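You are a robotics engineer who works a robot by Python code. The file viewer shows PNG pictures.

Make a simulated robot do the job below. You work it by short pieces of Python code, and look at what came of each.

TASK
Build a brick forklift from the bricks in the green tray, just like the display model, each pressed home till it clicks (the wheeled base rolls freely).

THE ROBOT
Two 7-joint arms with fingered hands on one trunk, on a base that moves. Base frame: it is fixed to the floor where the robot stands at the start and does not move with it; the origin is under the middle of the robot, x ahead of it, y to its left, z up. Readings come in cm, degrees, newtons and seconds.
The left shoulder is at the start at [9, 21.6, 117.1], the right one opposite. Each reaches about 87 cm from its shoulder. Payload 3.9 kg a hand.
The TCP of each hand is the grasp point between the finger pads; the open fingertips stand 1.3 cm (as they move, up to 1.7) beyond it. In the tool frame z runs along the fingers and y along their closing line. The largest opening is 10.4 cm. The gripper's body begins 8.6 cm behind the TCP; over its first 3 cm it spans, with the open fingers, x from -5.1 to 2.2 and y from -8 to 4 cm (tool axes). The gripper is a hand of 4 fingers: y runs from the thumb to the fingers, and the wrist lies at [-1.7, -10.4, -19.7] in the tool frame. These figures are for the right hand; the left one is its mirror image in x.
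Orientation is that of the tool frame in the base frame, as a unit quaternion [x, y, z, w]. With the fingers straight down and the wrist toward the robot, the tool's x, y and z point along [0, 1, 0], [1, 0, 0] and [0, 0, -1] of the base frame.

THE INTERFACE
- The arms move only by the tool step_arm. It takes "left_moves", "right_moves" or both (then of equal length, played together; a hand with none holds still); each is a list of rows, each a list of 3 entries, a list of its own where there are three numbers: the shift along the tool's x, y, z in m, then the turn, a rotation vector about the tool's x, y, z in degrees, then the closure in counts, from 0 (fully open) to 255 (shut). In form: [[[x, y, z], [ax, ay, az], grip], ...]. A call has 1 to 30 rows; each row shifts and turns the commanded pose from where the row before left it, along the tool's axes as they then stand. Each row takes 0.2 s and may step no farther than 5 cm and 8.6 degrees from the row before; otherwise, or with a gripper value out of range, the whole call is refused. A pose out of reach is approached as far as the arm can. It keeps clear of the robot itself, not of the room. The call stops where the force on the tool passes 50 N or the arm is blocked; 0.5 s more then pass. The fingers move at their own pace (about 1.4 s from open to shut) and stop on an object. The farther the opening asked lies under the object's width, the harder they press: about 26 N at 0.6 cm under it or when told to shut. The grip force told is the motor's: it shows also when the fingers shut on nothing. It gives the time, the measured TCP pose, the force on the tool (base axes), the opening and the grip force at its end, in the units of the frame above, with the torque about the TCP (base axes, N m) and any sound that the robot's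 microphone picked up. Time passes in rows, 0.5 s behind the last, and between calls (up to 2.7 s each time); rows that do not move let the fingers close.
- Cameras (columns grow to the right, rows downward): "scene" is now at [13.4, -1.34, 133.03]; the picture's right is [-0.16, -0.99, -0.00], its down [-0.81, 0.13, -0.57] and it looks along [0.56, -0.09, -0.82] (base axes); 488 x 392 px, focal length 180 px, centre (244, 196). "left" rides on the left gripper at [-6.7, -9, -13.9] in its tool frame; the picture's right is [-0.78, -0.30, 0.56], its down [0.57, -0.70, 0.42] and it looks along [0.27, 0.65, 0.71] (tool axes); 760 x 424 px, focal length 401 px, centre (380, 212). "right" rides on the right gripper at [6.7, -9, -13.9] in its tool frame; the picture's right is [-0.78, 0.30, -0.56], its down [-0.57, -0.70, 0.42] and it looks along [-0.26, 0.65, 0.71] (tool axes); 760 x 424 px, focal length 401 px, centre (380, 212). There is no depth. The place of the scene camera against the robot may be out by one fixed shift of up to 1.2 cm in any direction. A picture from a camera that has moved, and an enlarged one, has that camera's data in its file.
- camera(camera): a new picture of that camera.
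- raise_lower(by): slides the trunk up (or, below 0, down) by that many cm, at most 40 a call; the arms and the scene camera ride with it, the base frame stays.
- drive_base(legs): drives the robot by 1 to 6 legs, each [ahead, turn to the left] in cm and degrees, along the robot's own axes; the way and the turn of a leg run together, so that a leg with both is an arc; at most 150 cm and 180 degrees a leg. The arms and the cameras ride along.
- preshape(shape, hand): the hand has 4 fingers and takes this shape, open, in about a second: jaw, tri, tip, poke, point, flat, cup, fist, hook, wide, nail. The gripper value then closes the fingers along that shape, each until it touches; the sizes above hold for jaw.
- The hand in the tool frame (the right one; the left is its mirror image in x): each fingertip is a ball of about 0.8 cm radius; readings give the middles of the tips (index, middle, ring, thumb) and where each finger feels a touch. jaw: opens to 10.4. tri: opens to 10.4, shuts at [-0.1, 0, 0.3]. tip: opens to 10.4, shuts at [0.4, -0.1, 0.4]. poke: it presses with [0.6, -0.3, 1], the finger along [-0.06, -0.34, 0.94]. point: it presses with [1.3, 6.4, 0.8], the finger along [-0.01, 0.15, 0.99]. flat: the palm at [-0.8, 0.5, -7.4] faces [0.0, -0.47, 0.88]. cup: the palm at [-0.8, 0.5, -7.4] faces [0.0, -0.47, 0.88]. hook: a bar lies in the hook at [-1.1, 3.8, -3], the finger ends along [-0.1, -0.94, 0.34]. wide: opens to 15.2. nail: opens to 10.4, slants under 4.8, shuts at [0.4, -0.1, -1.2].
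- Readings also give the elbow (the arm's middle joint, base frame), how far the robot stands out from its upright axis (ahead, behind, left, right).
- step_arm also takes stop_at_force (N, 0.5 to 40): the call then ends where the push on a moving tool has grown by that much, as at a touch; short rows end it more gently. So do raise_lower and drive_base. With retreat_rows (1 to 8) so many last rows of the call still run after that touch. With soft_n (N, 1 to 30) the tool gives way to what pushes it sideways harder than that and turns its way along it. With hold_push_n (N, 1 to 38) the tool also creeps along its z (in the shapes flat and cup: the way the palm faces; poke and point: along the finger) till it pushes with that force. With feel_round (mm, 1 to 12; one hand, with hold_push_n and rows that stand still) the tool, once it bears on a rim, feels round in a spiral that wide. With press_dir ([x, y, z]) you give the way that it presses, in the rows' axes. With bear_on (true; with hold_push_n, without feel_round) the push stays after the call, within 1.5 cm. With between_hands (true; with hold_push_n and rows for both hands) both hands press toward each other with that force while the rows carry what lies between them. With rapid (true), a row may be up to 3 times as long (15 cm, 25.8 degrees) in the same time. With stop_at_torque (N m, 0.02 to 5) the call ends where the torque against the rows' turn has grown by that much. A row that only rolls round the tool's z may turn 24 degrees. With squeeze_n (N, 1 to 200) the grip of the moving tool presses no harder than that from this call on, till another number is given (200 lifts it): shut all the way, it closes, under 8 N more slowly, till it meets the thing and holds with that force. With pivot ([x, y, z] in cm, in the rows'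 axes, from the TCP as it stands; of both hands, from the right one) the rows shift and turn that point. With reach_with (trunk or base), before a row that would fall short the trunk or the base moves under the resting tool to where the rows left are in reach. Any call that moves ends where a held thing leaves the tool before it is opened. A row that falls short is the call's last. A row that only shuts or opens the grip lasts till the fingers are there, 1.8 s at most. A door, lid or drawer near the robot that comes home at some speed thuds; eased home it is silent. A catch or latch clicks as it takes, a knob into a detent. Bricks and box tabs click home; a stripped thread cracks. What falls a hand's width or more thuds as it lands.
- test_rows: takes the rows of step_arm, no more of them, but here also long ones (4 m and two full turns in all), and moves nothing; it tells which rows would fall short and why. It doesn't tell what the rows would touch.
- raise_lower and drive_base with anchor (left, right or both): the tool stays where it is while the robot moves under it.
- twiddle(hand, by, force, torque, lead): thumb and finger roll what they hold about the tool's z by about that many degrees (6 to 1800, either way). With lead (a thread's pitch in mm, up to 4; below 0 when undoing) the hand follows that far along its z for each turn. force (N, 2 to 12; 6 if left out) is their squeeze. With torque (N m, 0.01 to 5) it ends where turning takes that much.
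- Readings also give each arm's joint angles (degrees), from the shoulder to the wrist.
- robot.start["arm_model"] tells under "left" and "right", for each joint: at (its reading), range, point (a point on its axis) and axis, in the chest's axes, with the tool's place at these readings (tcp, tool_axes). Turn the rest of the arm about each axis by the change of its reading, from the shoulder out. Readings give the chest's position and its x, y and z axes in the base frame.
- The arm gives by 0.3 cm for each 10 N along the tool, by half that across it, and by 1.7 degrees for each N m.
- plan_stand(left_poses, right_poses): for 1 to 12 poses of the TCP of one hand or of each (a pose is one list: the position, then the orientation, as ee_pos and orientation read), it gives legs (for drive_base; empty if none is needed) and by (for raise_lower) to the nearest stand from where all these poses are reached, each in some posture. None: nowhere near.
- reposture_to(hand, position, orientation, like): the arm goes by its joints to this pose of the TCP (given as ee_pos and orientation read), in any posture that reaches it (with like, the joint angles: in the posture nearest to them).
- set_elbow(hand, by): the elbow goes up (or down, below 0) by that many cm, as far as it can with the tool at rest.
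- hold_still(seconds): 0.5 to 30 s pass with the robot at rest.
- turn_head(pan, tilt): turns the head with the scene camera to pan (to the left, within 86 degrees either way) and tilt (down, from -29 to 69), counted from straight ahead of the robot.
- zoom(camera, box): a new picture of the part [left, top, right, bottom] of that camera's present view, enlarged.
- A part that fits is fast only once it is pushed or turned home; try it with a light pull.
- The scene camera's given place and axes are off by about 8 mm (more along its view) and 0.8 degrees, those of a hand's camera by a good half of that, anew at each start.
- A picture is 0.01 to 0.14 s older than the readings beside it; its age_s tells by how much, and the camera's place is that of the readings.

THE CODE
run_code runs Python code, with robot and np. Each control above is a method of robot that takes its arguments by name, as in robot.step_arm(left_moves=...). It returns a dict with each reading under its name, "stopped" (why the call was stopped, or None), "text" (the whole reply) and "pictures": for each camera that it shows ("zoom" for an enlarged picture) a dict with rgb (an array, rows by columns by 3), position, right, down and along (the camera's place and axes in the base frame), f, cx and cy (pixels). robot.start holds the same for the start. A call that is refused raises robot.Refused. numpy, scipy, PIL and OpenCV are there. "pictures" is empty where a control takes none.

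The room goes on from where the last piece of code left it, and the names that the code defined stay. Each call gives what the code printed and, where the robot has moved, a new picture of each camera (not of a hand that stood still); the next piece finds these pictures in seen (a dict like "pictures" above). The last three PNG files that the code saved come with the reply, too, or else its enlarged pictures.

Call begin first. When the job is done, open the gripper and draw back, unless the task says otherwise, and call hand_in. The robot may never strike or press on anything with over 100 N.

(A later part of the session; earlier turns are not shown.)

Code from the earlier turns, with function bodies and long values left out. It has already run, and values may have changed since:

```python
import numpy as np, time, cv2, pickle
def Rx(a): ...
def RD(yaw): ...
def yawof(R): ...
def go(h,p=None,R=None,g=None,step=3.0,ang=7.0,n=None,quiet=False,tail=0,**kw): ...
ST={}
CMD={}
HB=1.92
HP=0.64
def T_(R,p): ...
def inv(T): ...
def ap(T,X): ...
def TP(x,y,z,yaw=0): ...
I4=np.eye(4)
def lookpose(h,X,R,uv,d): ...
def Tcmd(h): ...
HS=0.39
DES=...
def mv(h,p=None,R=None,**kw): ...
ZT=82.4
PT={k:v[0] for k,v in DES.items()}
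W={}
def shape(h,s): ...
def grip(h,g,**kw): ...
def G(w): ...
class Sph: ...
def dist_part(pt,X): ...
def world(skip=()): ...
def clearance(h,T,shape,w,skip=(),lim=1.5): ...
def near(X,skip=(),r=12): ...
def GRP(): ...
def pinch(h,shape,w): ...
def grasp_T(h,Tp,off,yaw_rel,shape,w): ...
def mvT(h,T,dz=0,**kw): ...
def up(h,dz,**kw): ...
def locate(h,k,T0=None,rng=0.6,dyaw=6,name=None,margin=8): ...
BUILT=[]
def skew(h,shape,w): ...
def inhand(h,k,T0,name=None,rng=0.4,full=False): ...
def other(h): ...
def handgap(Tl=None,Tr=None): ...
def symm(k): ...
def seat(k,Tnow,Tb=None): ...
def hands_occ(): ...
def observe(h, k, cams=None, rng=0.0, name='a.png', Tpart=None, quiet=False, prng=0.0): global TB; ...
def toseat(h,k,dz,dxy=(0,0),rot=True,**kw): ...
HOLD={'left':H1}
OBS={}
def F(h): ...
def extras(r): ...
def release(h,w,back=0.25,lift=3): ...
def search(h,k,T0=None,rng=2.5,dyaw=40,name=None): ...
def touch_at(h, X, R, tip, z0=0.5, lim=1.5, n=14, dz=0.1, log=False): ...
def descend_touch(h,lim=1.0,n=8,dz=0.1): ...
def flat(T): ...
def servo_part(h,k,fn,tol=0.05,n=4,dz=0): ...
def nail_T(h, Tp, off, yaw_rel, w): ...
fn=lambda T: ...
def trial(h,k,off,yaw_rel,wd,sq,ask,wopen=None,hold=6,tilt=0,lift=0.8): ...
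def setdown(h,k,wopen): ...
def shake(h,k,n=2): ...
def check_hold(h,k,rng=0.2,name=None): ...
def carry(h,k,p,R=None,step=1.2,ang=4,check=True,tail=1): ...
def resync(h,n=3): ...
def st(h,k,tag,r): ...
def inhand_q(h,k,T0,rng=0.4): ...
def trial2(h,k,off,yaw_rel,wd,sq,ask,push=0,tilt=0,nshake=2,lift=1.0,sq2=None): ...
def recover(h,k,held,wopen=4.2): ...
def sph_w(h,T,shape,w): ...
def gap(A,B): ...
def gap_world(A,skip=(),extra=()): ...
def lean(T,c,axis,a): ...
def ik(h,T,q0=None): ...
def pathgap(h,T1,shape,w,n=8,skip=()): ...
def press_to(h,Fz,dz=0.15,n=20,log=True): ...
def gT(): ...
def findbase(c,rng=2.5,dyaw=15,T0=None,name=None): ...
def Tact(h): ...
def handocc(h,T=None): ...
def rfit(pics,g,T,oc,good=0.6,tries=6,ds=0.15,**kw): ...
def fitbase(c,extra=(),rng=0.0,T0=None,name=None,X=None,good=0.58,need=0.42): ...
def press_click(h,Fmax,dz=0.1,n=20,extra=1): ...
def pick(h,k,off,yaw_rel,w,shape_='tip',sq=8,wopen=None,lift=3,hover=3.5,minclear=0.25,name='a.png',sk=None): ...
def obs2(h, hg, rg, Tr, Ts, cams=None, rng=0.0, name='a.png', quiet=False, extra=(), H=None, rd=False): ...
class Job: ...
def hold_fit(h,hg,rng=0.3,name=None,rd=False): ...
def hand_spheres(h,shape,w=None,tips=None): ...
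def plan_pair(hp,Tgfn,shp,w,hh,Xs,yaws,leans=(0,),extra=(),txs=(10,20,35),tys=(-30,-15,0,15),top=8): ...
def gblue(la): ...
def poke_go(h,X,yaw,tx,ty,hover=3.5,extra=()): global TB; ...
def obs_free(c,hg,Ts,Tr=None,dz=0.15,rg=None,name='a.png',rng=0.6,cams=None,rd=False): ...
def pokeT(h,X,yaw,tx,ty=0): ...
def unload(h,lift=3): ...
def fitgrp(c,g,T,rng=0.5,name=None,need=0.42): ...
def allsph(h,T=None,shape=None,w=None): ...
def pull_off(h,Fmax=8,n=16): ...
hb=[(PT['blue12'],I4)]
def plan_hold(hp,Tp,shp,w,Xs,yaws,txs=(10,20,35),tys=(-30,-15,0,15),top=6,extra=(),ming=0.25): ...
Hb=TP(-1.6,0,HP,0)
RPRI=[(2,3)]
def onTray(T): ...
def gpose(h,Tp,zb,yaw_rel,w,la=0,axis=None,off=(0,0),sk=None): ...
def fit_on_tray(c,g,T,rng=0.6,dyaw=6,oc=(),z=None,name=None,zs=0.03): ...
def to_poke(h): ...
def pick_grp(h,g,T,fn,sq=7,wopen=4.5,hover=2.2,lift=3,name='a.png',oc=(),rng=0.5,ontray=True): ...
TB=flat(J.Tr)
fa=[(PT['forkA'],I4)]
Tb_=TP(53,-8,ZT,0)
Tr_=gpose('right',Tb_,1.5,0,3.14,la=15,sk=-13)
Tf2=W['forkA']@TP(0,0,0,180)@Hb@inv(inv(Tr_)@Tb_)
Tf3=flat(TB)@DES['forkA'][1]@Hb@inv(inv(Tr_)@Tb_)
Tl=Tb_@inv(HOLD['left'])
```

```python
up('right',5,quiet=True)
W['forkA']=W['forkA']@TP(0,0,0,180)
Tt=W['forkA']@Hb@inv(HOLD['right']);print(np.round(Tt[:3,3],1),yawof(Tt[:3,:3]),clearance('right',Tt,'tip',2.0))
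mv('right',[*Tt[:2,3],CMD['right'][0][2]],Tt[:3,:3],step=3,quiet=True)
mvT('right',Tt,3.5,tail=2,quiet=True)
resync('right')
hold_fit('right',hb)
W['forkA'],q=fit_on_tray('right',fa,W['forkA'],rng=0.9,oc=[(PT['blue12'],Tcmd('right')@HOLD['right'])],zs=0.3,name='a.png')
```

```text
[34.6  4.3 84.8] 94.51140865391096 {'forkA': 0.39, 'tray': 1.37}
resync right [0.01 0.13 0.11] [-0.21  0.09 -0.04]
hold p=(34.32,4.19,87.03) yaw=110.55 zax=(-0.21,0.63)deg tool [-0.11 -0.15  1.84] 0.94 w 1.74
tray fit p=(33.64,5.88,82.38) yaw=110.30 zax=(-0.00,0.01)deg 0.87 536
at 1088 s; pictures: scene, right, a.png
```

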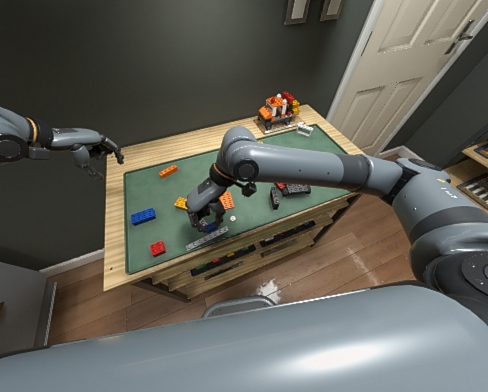

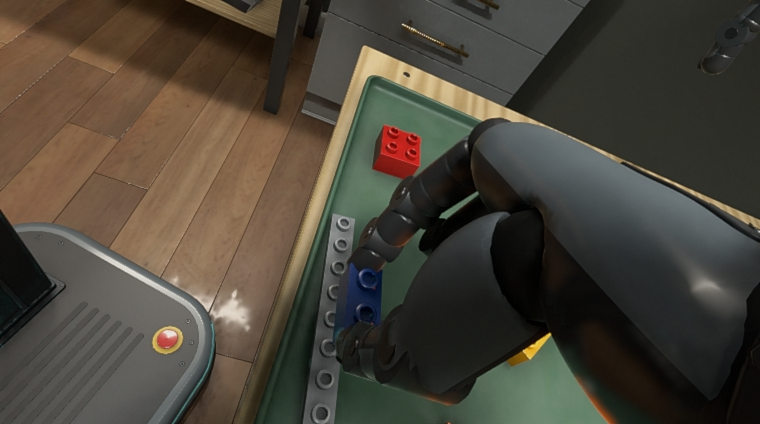

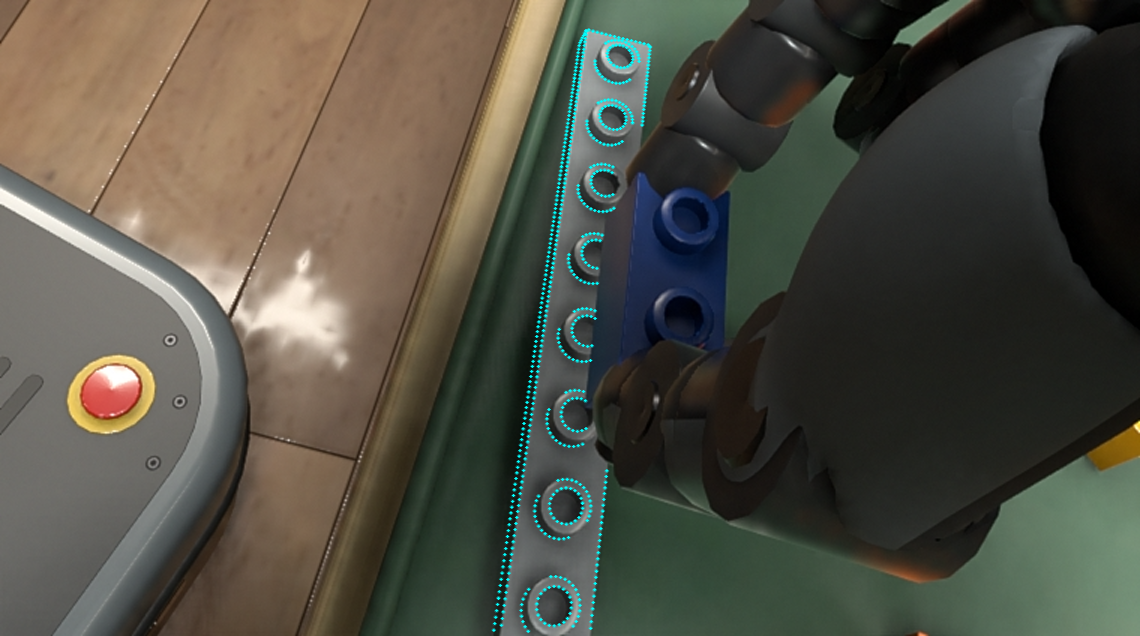

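```python
RPRI[0]=(2,2,0.02,0.05,0.05,10)
J=Job('right',hb,fa,W['forkA'],Hb)
J.obs()
J.to(1.2);J.obs()
okk=J.align(0.55,tol=0.04,name='a.png')
if okk:
    r=up('right',-0.85,step=0.22,tail=1,stop_at_force=9,quiet=True);print(F('right'),extras(r))
    RPRI[0]=(2,2,0.5,0.5,0.5,10)
    J.obs(name='a.png')
```

```text
obs d=[-0.219, -0.045, 4.012] rot=[0.01, 0.6, 0.29] inl=0.93 sd=[0.074, 0.027, 0.104, 0.355, 1.138, 0.415] [right ref inl=0.87 n=430] p=(33.64,5.88,82.38) yaw=110.29 zax=(-0.00,0.01)deg
obs d=[-0.18, 0.16, 1.198] rot=[0.02, -0.01, 0.31] inl=0.95 sd=[0.067, 0.026, 0.099, 0.339, 0.906, 0.357] [right ref inl=0.79 n=329] p=(33.74,6.11,82.39) yaw=109.98 zax=(-0.00,0.01)deg
obs d=[0.032, 0.028, 0.559] rot=[0.0, -0.07, 0.0] inl=0.95 sd=[0.068, 0.026, 0.099, 0.341, 0.932, 0.352] [right ref inl=0.8 n=329] p=(33.77,6.07,82.40) yaw=110.27 zax=(-0.00,0.00)deg
[0.34 0.11 0.01] {}
obs d=[-0.064, -0.026, 0.168] rot=[0.71, -0.91, 0.03] inl=0.78 sd=[0.1, 0.028, 0.108, 0.382, 1.65, 0.558] [right ref inl=0.83 n=335] p=(33.67,6.05,82.34) yaw=110.20 zax=(-0.28,-0.00)deg
at 1092 s; pictures: scene, right, a.png
```

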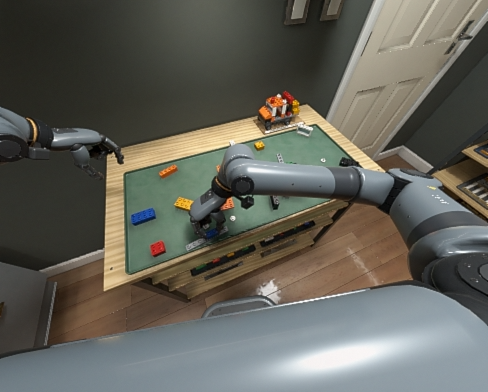

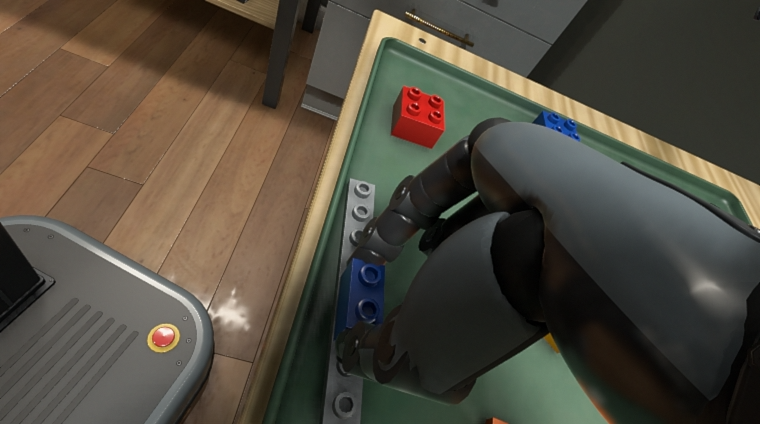

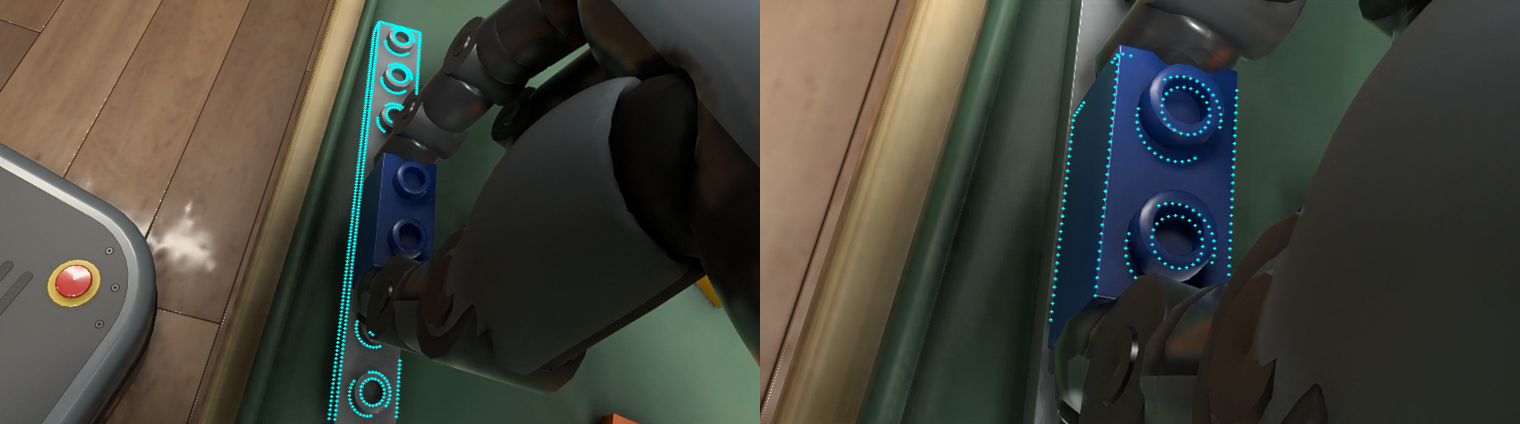

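```python
print(ST['right_wrist_force'],ST['right_moment'])
r=go('right',tail=2,quiet=True);print(F('right'),ST['right_moment'],extras(r),ST['right_gripper_width'])
hold_fit('right',hb,rng=0.4)
J.obs(name='a.png')
```

```text
[0.7, 0.5, 5.0] [-0.12, -0.04, 0.0]
[-0.11 -0.04  6.9 ] [-0.1, -0.04, 0.0] {} 1.78
hold p=(34.23,4.57,83.19) yaw=110.05 zax=(1.01,1.35)deg tool [ 0.05 -0.19  1.4 ] 0.94 w 1.78
obs d=[0.015, -0.027, 0.167] rot=[1.79, 0.93, -0.16] inl=0.93 sd=[0.065, 0.024, 0.089, 0.337, 0.886, 0.358] [right ref inl=0.83 n=333] p=(33.67,6.03,82.40) yaw=110.12 zax=(-0.43,0.04)deg
at 1093 s; pictures: scene, a.png
```

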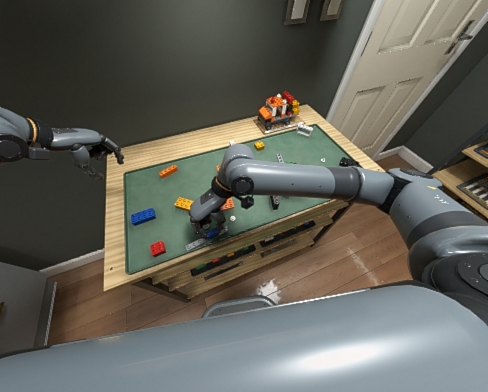

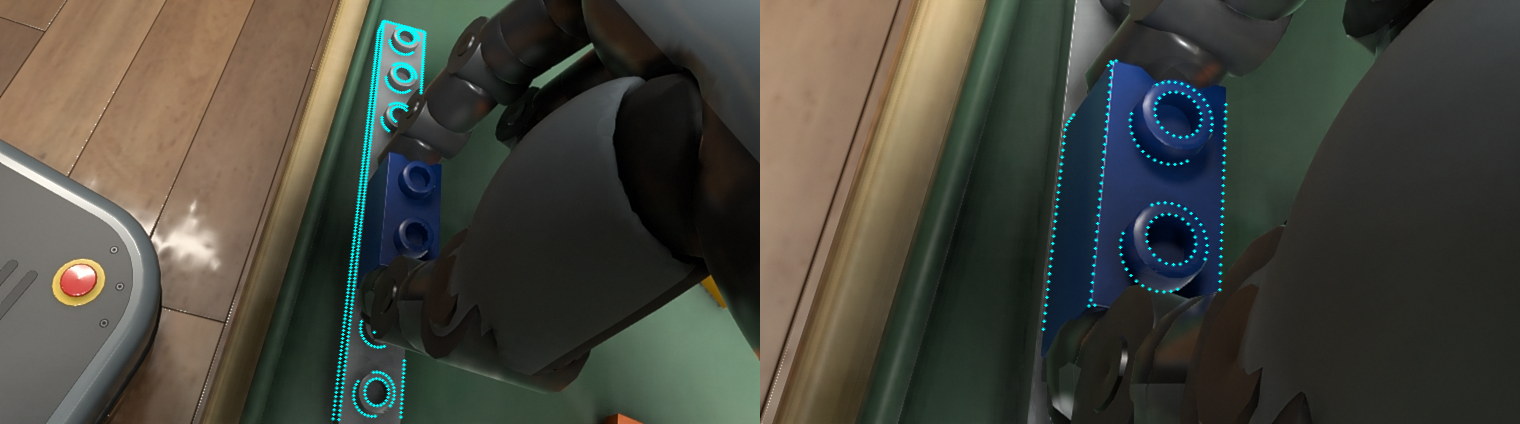

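```python
Tf=flat(J.Tr);Tbl=J.Tr@OBS['T']
up('right',0.3,step=0.3,tail=2,quiet=True);print(F('right'))
grip('right',G(3.0),tail=2,quiet=True);grip('right',G(4.8),tail=3,quiet=True)
up('right',5,step=0.7,quiet=True)
to_poke('right')
def poke_part(h,g,T,X,yaw,tx=10,ty=0,Fmax=10,dz=0.12,n=14,hover=2.0,rng=0.5,lift=2):
    Tp=pokeT(h,ap(T,X),yaw,tx,ty)
    mv(h,[*Tp[:2,3],max(CMD[h][0][2],Tp[2,3]+hover)],Tp[:3,:3],quiet=True)
    mvT(h,Tp,hover,tail=2,quiet=True)
    T=fitgrp(h,g,T,rng=rng,name='a.png');print(ST[h+'_fingertips'][0])
    Tp=pokeT(h,ap(flat(T),X),yaw,tx,ty)
    mvT(h,Tp,0.25,tail=2,step=0.5,quiet=True,stop_at_force=3)
    r=press_click(h,Fmax,dz=dz,n=n)
    unload(h,lift=lift);return T
T=poke_part('right',hb,Tbl,[0,0,HB+HS],105)
RPRI[0]=(2,2,0.5,0.5,0.5,10)
print(obs_free('right',hb,Hb,Tr=Tf,dz=0.0,rg=fa,name='a.png',rng=0.4)[:2])
```

```text
[-0.43  0.48  1.14]
right poke tips [0.68, 0.04, 0.35] [0.71, -0.44, -4.04]
fit right p=(34.25,4.51,83.25) yaw=110.09 zax=(1.21,1.37)deg 0.91 184
[0.68, 0.04, 0.35]
Fz [0.2, 0.5, 2.0, 1.9, 3.1, 3.7, 4.5, 5.1, 7.3] last F [ 1.29 -4.64  7.32] M [0.0, 0.1, 0.0] [(7, {'heard': 'click'})]
obs d=[0.116, -0.077, -0.126] rot=[0.06, -0.87, 0.24] inl=0.96 sd=[0.081, 0.051, 0.091, 0.735, 0.829, 0.357] [right ref inl=0.79 n=406] p=(34.06,6.25,82.49) yaw=108.52 zax=(-0.66,-0.04)deg
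(array([ 0.12, -0.08, -0.13]), array([ 0.06, -0.87,  0.24]))
at 1115 s; pictures: scene, right, a.png
```

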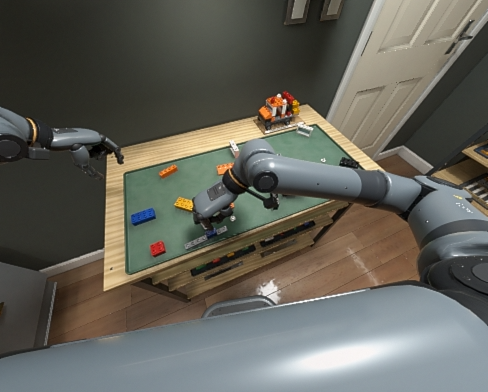

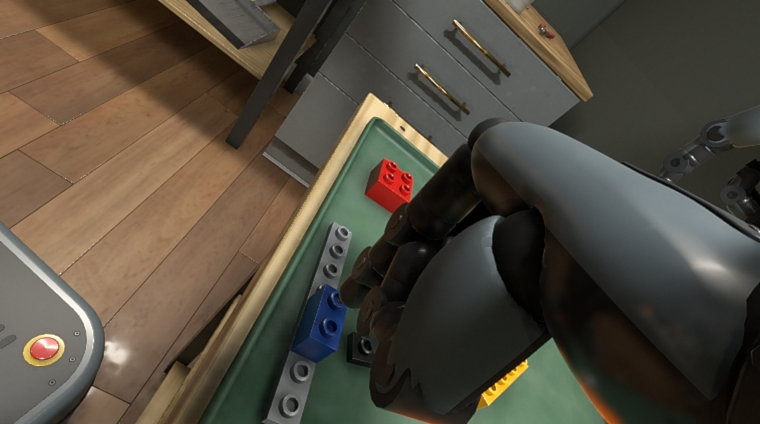

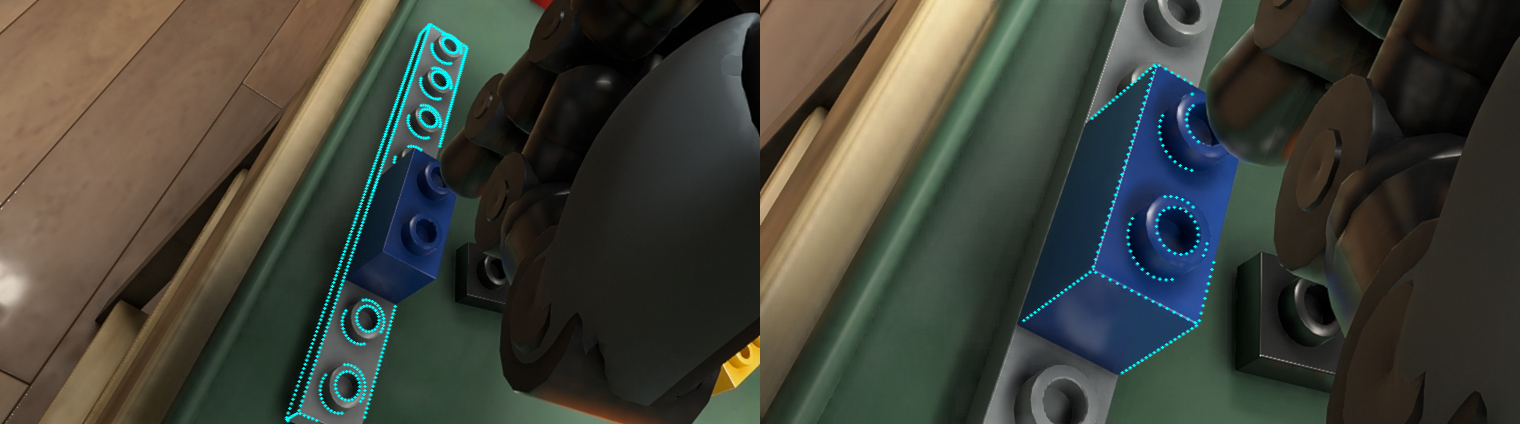

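```python
Tf=flat(OBS['Tr']);Tf[2,3]=82.42;cg=[(PT['forkA'],I4),(PT['blue12'],Hb)]
up('right',2,quiet=True)
shape('right','tip');grip('right',G(4.5),tail=2,quiet=True)
pick_grp('right',cg,Tf,lambda T:gpose('right',T@Hb,1.45,0,3.14,la=15,sk=-14),sq=7)
print(np.round(HOLD['right']@Hb,2))
up('right',6,step=1.5,quiet=True)
RPRI[0]=(2,3)
J=Job('right',cg,GRP(),flat(TB),DES['forkA'][1],syms=(0,))
T=J.target(4.0,(0,-0.3));print(np.round(T[:3,3],1),yawof(T[:3,:3]),CMD['right'][0])
mv('right',[*T[:2,3],CMD['right'][0][2]],T[:3,:3],step=2.5,ang=6,quiet=True)
J.to(4.0,(0,-0.3));resync('right')
hold_fit('right',cg,rng=0.3)
J.obs(rng=0.8,name='a.png')
```

```text
tray fit p=(33.98,6.21,82.68) yaw=108.45 zax=(0.01,0.01)deg 0.81 641
tray fit p=(34.01,6.22,82.59) yaw=108.43 zax=(0.01,0.01)deg 0.81 602
closed w 2.37 gf 6.7 [0.06 0.03 0.24] [[0.82, 1.71, 0.43], [-0.1, -2.05, 0.27]]
hold p=(33.96,6.13,83.64) yaw=108.72 zax=(0.33,0.12)deg tool [0.37 1.55 2.34] 0.77 w 2.44
[[ 0.25  0.94  0.25  0.13]
 [ 0.97 -0.24 -0.06 -0.04]
 [ 0.    0.25 -0.97  1.72]
 [ 0.    0.    0.    1.  ]]
[ 53.7 -27.7  91.9] -14.807120809352114 [35.03  4.81 93.9 ]
resync right [-0.2   0.04 -0.14] [0.32 0.04 0.01]
hold p=(55.15,-27.13,89.82) yaw=-0.72 zax=(-0.47,-0.41)deg tool [0.36 1.58 2.37] 0.82 w 2.39
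obs d=[0.031, -0.312, 4.206] rot=[0.18, -0.84, 0.13] inl=0.81 sd=[0.014, 0.006, 0.026, 0.166, 0.148, 0.051] [right ref inl=0.81 n=1218] p=(50.34,-24.33,85.66) yaw=-0.84 zax=(0.36,-0.23)deg
at 1136 s; pictures: scene, right, a.png
```

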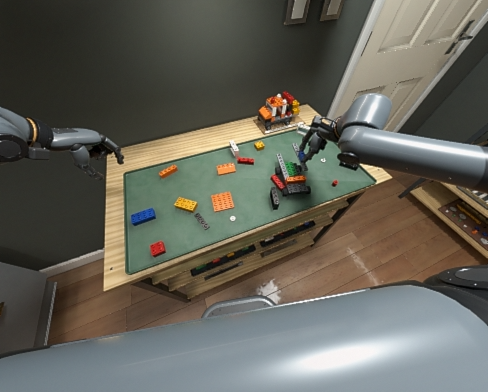

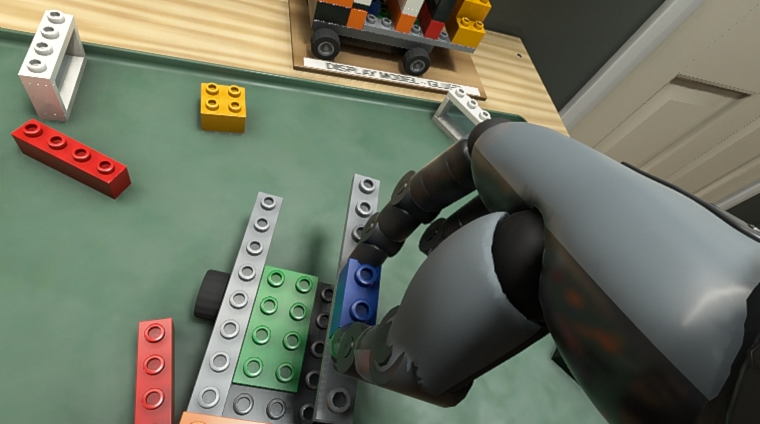

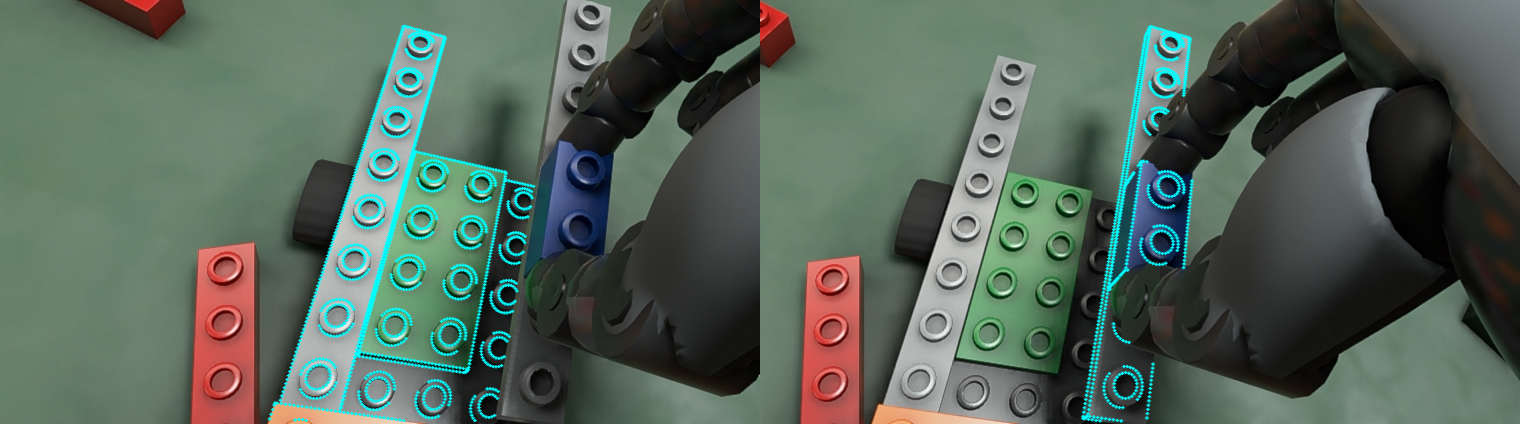

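```python
to_poke('left')
J.to(2.4,(0.2,-0.2))
X=ap(TB,[3,-1.5,1]);R=RD(-70)@Rx(-12)
p=lookpose('left',X,R,(500,230),25);print(p,handgap(T_(R,p),None),ik('left',T_(R,p))[1:],pathgap('left',T_(R,p),'poke',0))
mv('left',p+[0,6,2],R,quiet=True)
mv('left',p,R,quiet=True,tail=2);resync('left')
C2=['right','left']
J.obs(cams=C2,name='a.png')
```

```text
left poke tips [-0.62, -0.04, 0.32] [-0.71, -0.33, -4.02]
[ 56.76 -18.7   93.24] 6.4 (0.00017839835705491032, 48.68945230517357) [6.39 6.09]
resync left [-0.13 -0.01  0.05] [-0.11  0.11 -0.05]
obs d=[0.138, -0.313, 2.261] rot=[-0.31, 1.02, 0.01] inl=0.83 sd=[0.005, 0.004, 0.006, 0.15, 0.07, 0.047] [right ref inl=0.79 n=1173] [left ref inl=0.83 n=1979] p=(50.43,-24.20,85.82) yaw=-0.99 zax=(0.11,-0.56)deg
at 1147 s; pictures: scene, right, left, a.png
```

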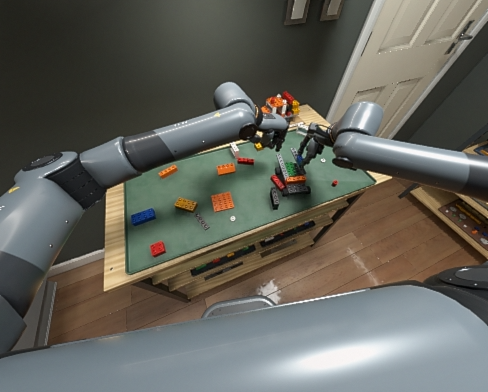

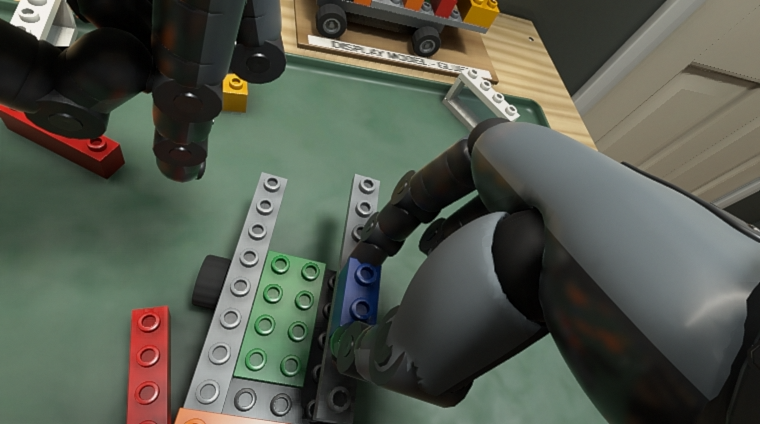

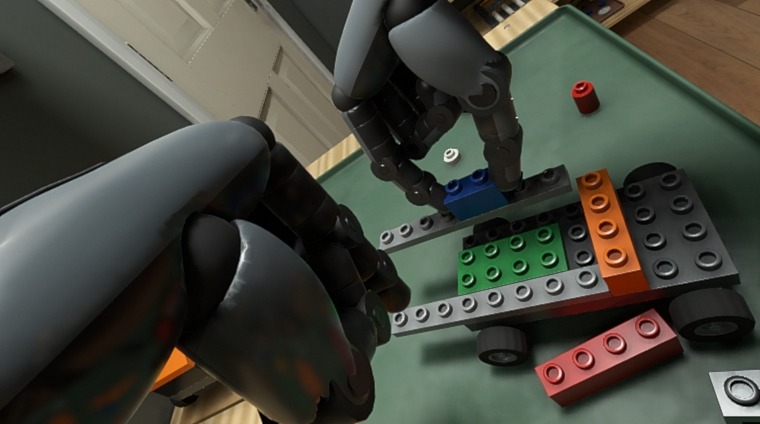

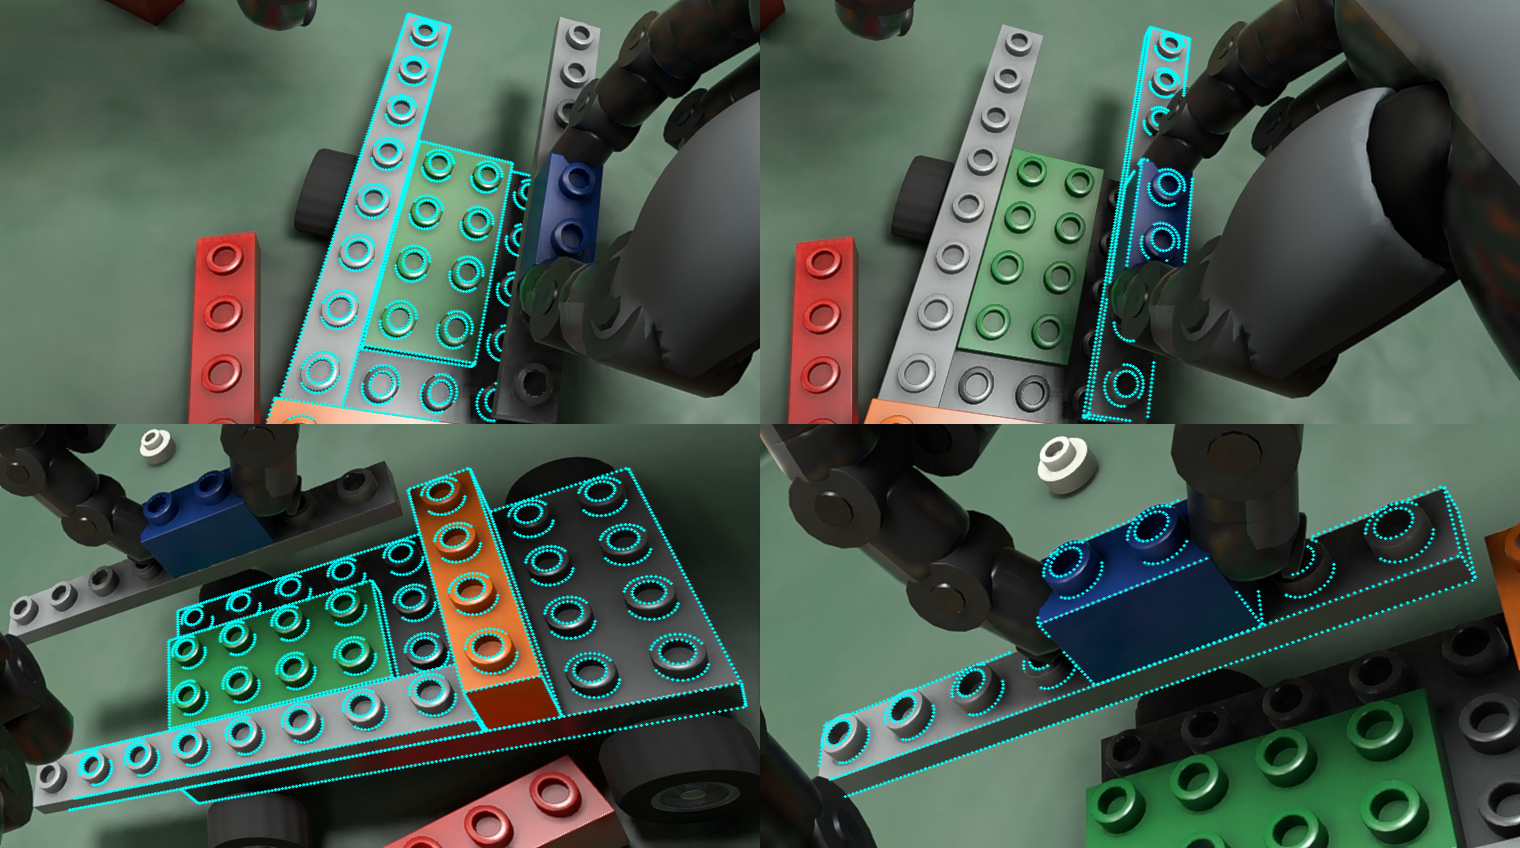

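```python
J.to(0.95,(0.12,-0.15),step=0.4);J.obs(cams=C2)
J.to(0.55,(0.06,-0.07),rot=np.abs(J.a).max()>0.4,step=0.3);J.obs(cams=C2)
okk=J.align(0.5,(0.01,-0.01),tol=0.04,cams=C2,name='a.png',rtol=0.45);print(F('right'),okk)
```

```text
obs d=[0.302, -0.152, 1.171] rot=[0.28, -0.53, 0.08] inl=0.81 sd=[0.005, 0.004, 0.007, 0.141, 0.073, 0.047] [right ref inl=0.77 n=1112] [left ref inl=0.84 n=1839] p=(50.26,-24.20,85.56) yaw=-1.04 zax=(0.33,-0.41)deg
obs d=[0.063, -0.122, 0.385] rot=[0.38, 0.26, -0.07] inl=0.63 sd=[0.007, 0.005, 0.008, 0.15, 0.1, 0.061] [right ref inl=0.58 n=1114] [left ref inl=0.84 n=1781] p=(50.17,-24.15,85.68) yaw=-1.10 zax=(0.84,-0.09)deg
obs d=[-0.011, -0.02, 0.584] rot=[0.34, 0.07, 0.13] inl=0.79 sd=[0.006, 0.005, 0.007, 0.145, 0.073, 0.048] [right ref inl=0.76 n=1129] [left ref inl=0.84 n=1737] p=(50.30,-24.14,85.59) yaw=-1.13 zax=(0.20,0.02)deg
[0.01 0.13 0.19] True
at 1150 s; pictures: scene, right, a.png
```

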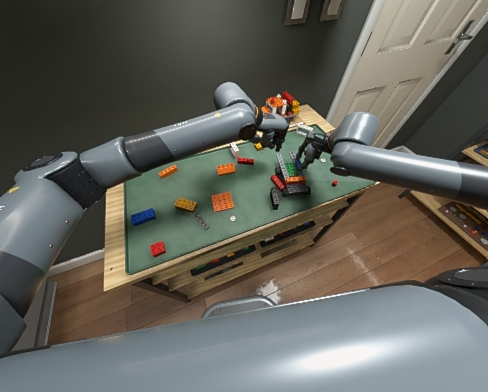

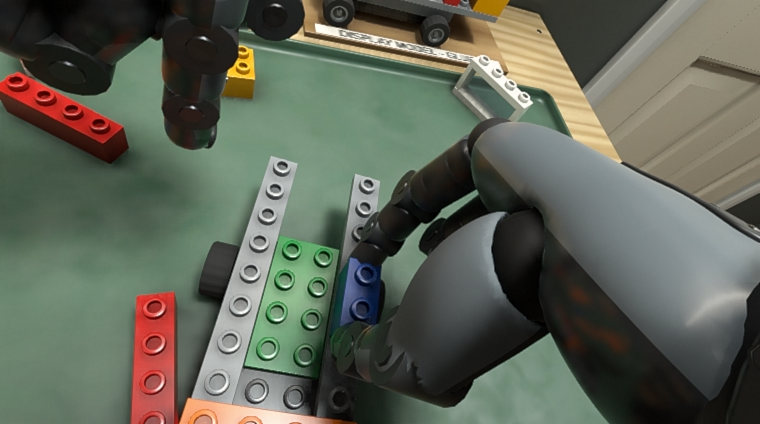

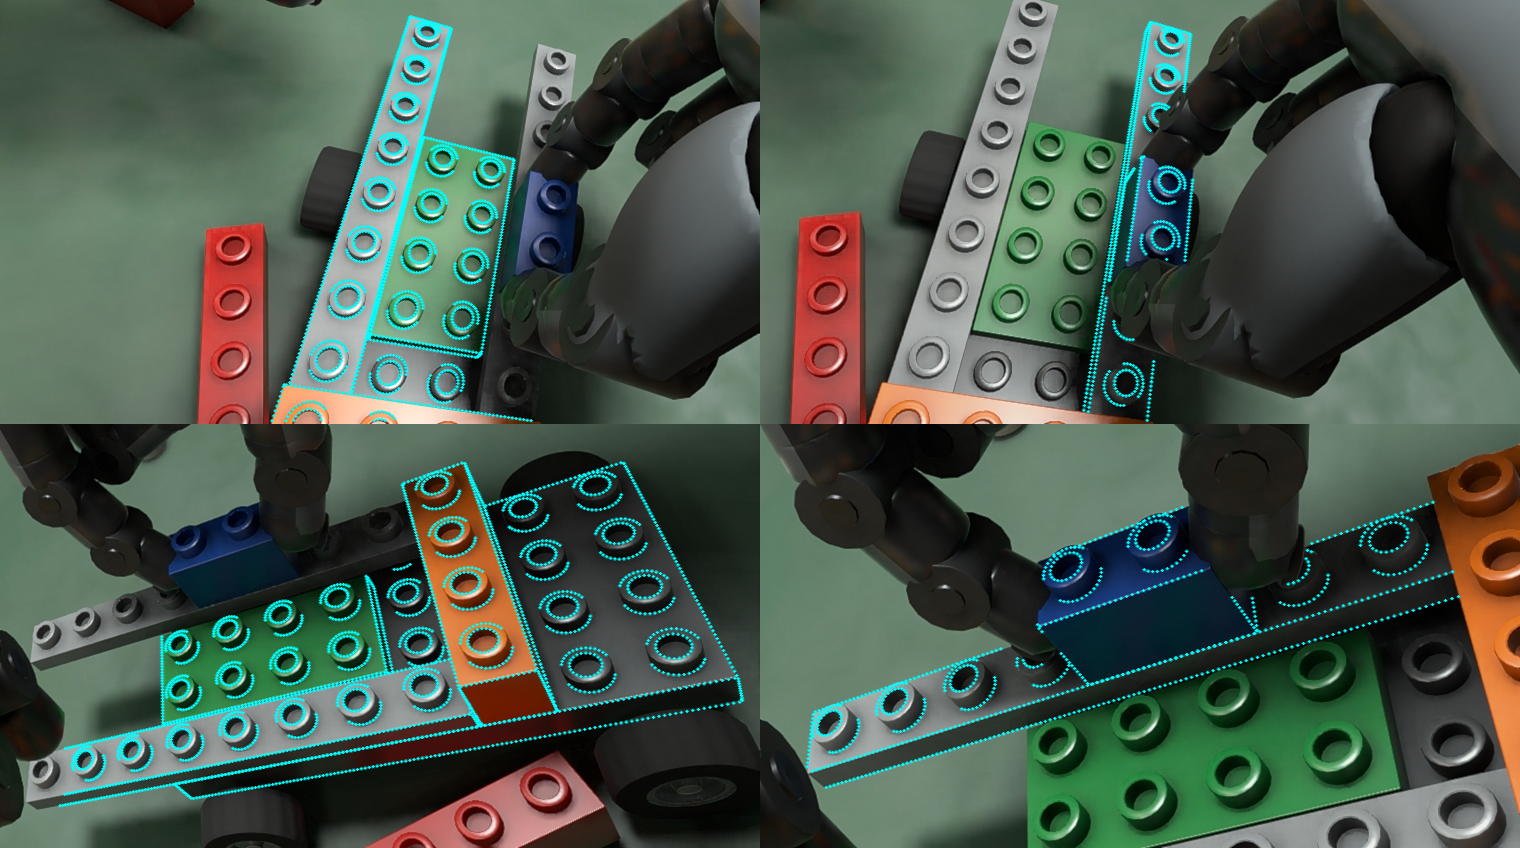

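```python
r=up('right',-0.12,tail=2,quiet=True);J.obs(cams=C2)
if np.abs(J.d[:2]).max()>0.05: J.align(0.45,(0.01,-0.01),tol=0.04,cams=C2,rtol=0.6)
r=press_click('right',6,dz=0.12,n=10)
J.obs(cams=C2,name='a.png')
```

```text
obs d=[0.007, 0.002, 0.352] rot=[-0.73, 0.11, 0.05] inl=0.78 sd=[0.005, 0.005, 0.008, 0.146, 0.073, 0.048] [right ref inl=0.76 n=1124] [left ref inl=0.84 n=1734] p=(50.27,-24.21,85.73) yaw=-1.10 zax=(0.31,0.15)deg
Fz [-0.1, 1.5, 3.5, 6.0, 7.5] last F [-0.1  -0.44  7.45] M [0.0, 0.04, -0.03] []
obs d=[0.021, -0.01, 0.256] rot=[-3.47, 0.21, 0.03] inl=0.75 sd=[0.006, 0.005, 0.008, 0.139, 0.07, 0.052] [right ref inl=0.77 n=1081] [left ref inl=0.85 n=1753] p=(50.27,-24.32,85.33) yaw=-1.16 zax=(0.54,0.36)deg
at 1155 s; pictures: scene, right, a.png
```

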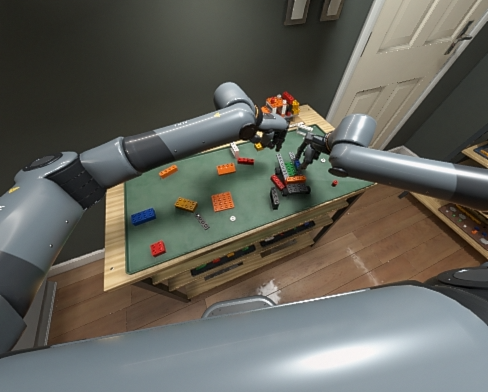

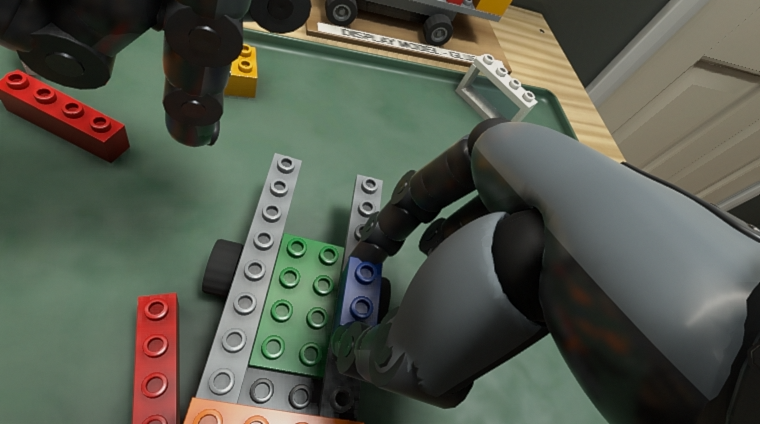

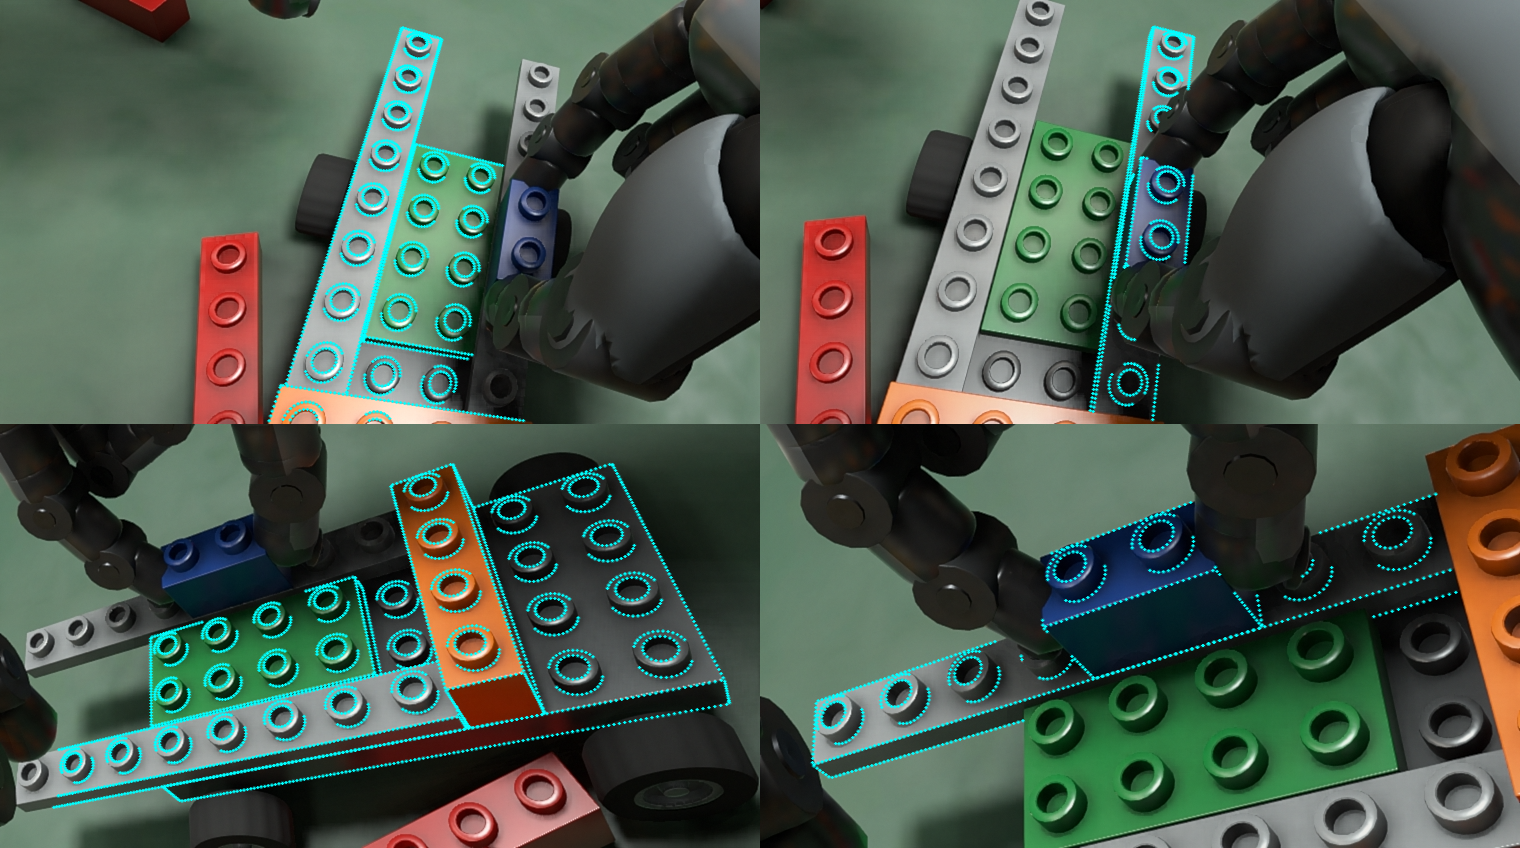

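```python
go('right',CMD['right'][0]+[0,-0.1,-0.1],tail=2,quiet=True);print(F('right'))
J.obs(cams=C2)
r=press_click('right',18,dz=0.15,n=10)
J.Tr[2,3]-=0.3
J.obs(cams=C2,name='a.png',rng=0.2)
```

```text
[-0.14  0.95  7.18]
obs d=[0.008, 0.002, 0.27] rot=[-0.48, 0.17, 0.07] inl=0.77 sd=[0.006, 0.005, 0.008, 0.143, 0.072, 0.048] [right ref inl=0.76 n=1130] [left ref inl=0.84 n=1772] p=(50.27,-24.31,85.23) yaw=-1.13 zax=(0.54,0.21)deg
Fz [9.7, 11.6, 10.9, 12.7, 14.2] last F [-0.47  0.47 14.15] M [0.02, 0.13, 0.0] [(3, {'heard': 'click'})]
obs d=[0.018, -0.001, -0.018] rot=[0.51, -0.07, 0.13] inl=0.77 sd=[0.006, 0.006, 0.009, 0.169, 0.077, 0.056] [right ref inl=0.79 n=1132] [left ref inl=0.82 n=1855] p=(50.31,-24.28,84.81) yaw=-1.17 zax=(0.51,0.18)deg
at 1160 s; pictures: scene, right, a.png
```

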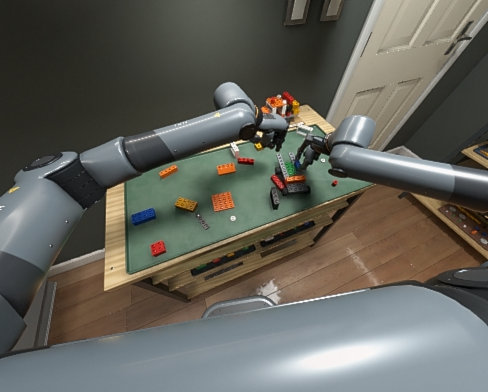

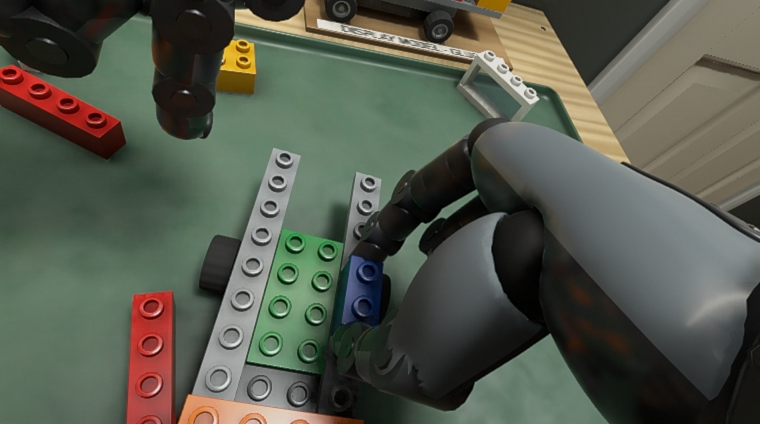

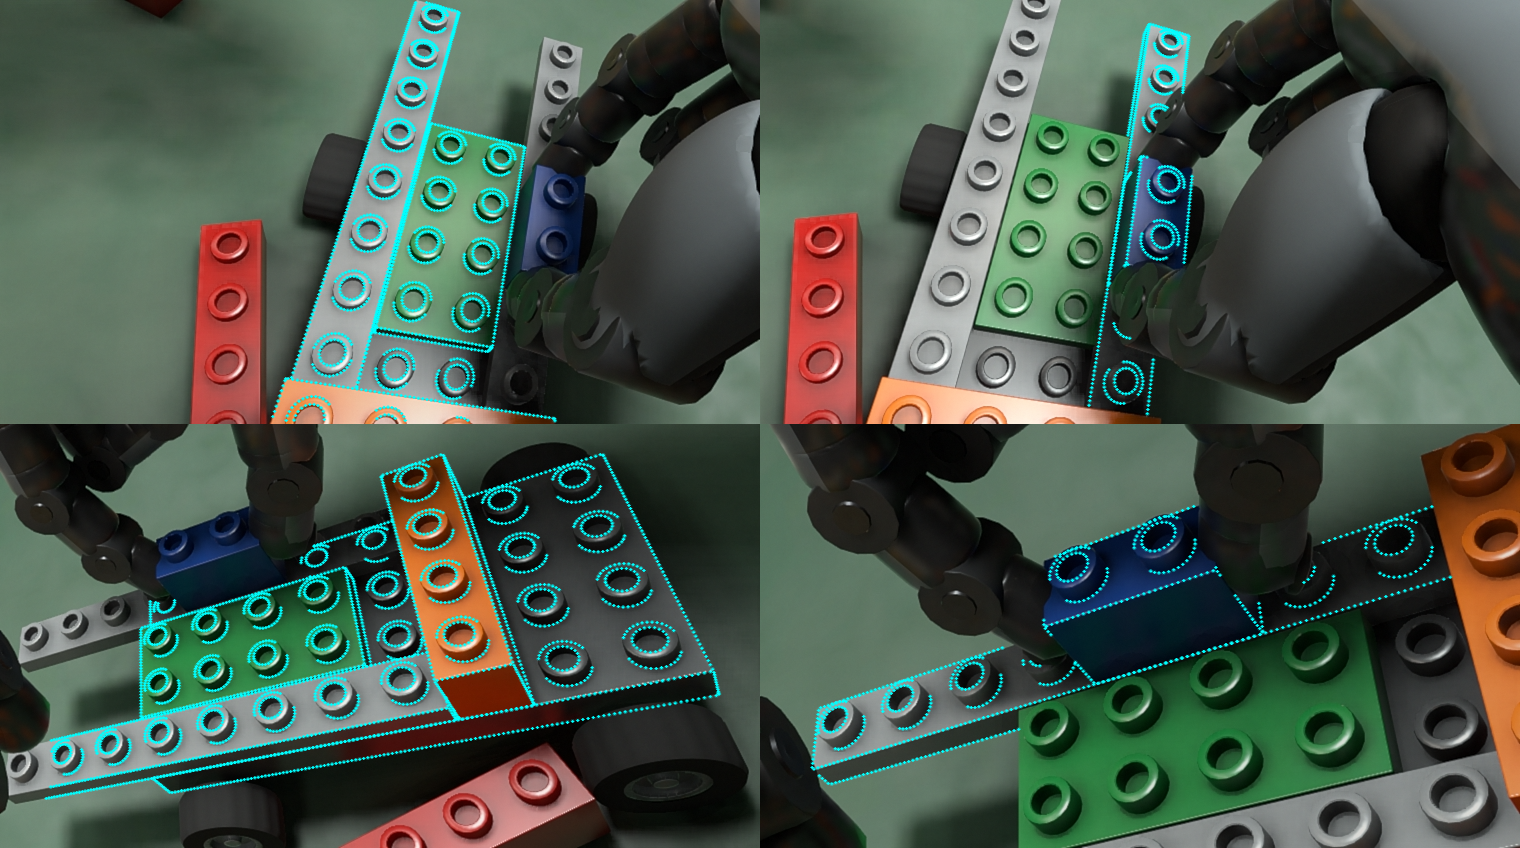

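```python
BUILT.append('forkA');W.pop('forkA',None)
HOLD['right']=HOLD['right']@Hb;print(np.round(HOLD['right'][:3,3],2))
up('right',0.55,step=0.25,tail=3,quiet=True);print(F('right'))
TB=flat(J.Tr);TB[2,3]=85.6
exb=[(PT['blue12'],TB@DES['forkA'][1]@Hb)]
print(ik('left',pokeT('left',ap(TB,(3.2,0.1,HP+0.1)),-75,20,0))[1:])
Tr=poke_go('left',(3.2,0.1,HP+0.1),-75,20,0,hover=3.0,extra=exb)
print(ST['left_fingertips'][0],handgap())
```

```text
[0.12 0.07 1.61]
[0.07 1.02 4.29]
(0.00022525973701829915, 42.483890461611715)
path [1.99 2.78]
p=(50.56,-24.38,85.81) yaw=-1.32 zax=(-0.14,0.19)deg 0.8
path [1.82 0.05]
[-0.62, -0.04, 0.32] 1.9
at 1165 s; pictures: scene, left, a.png
```

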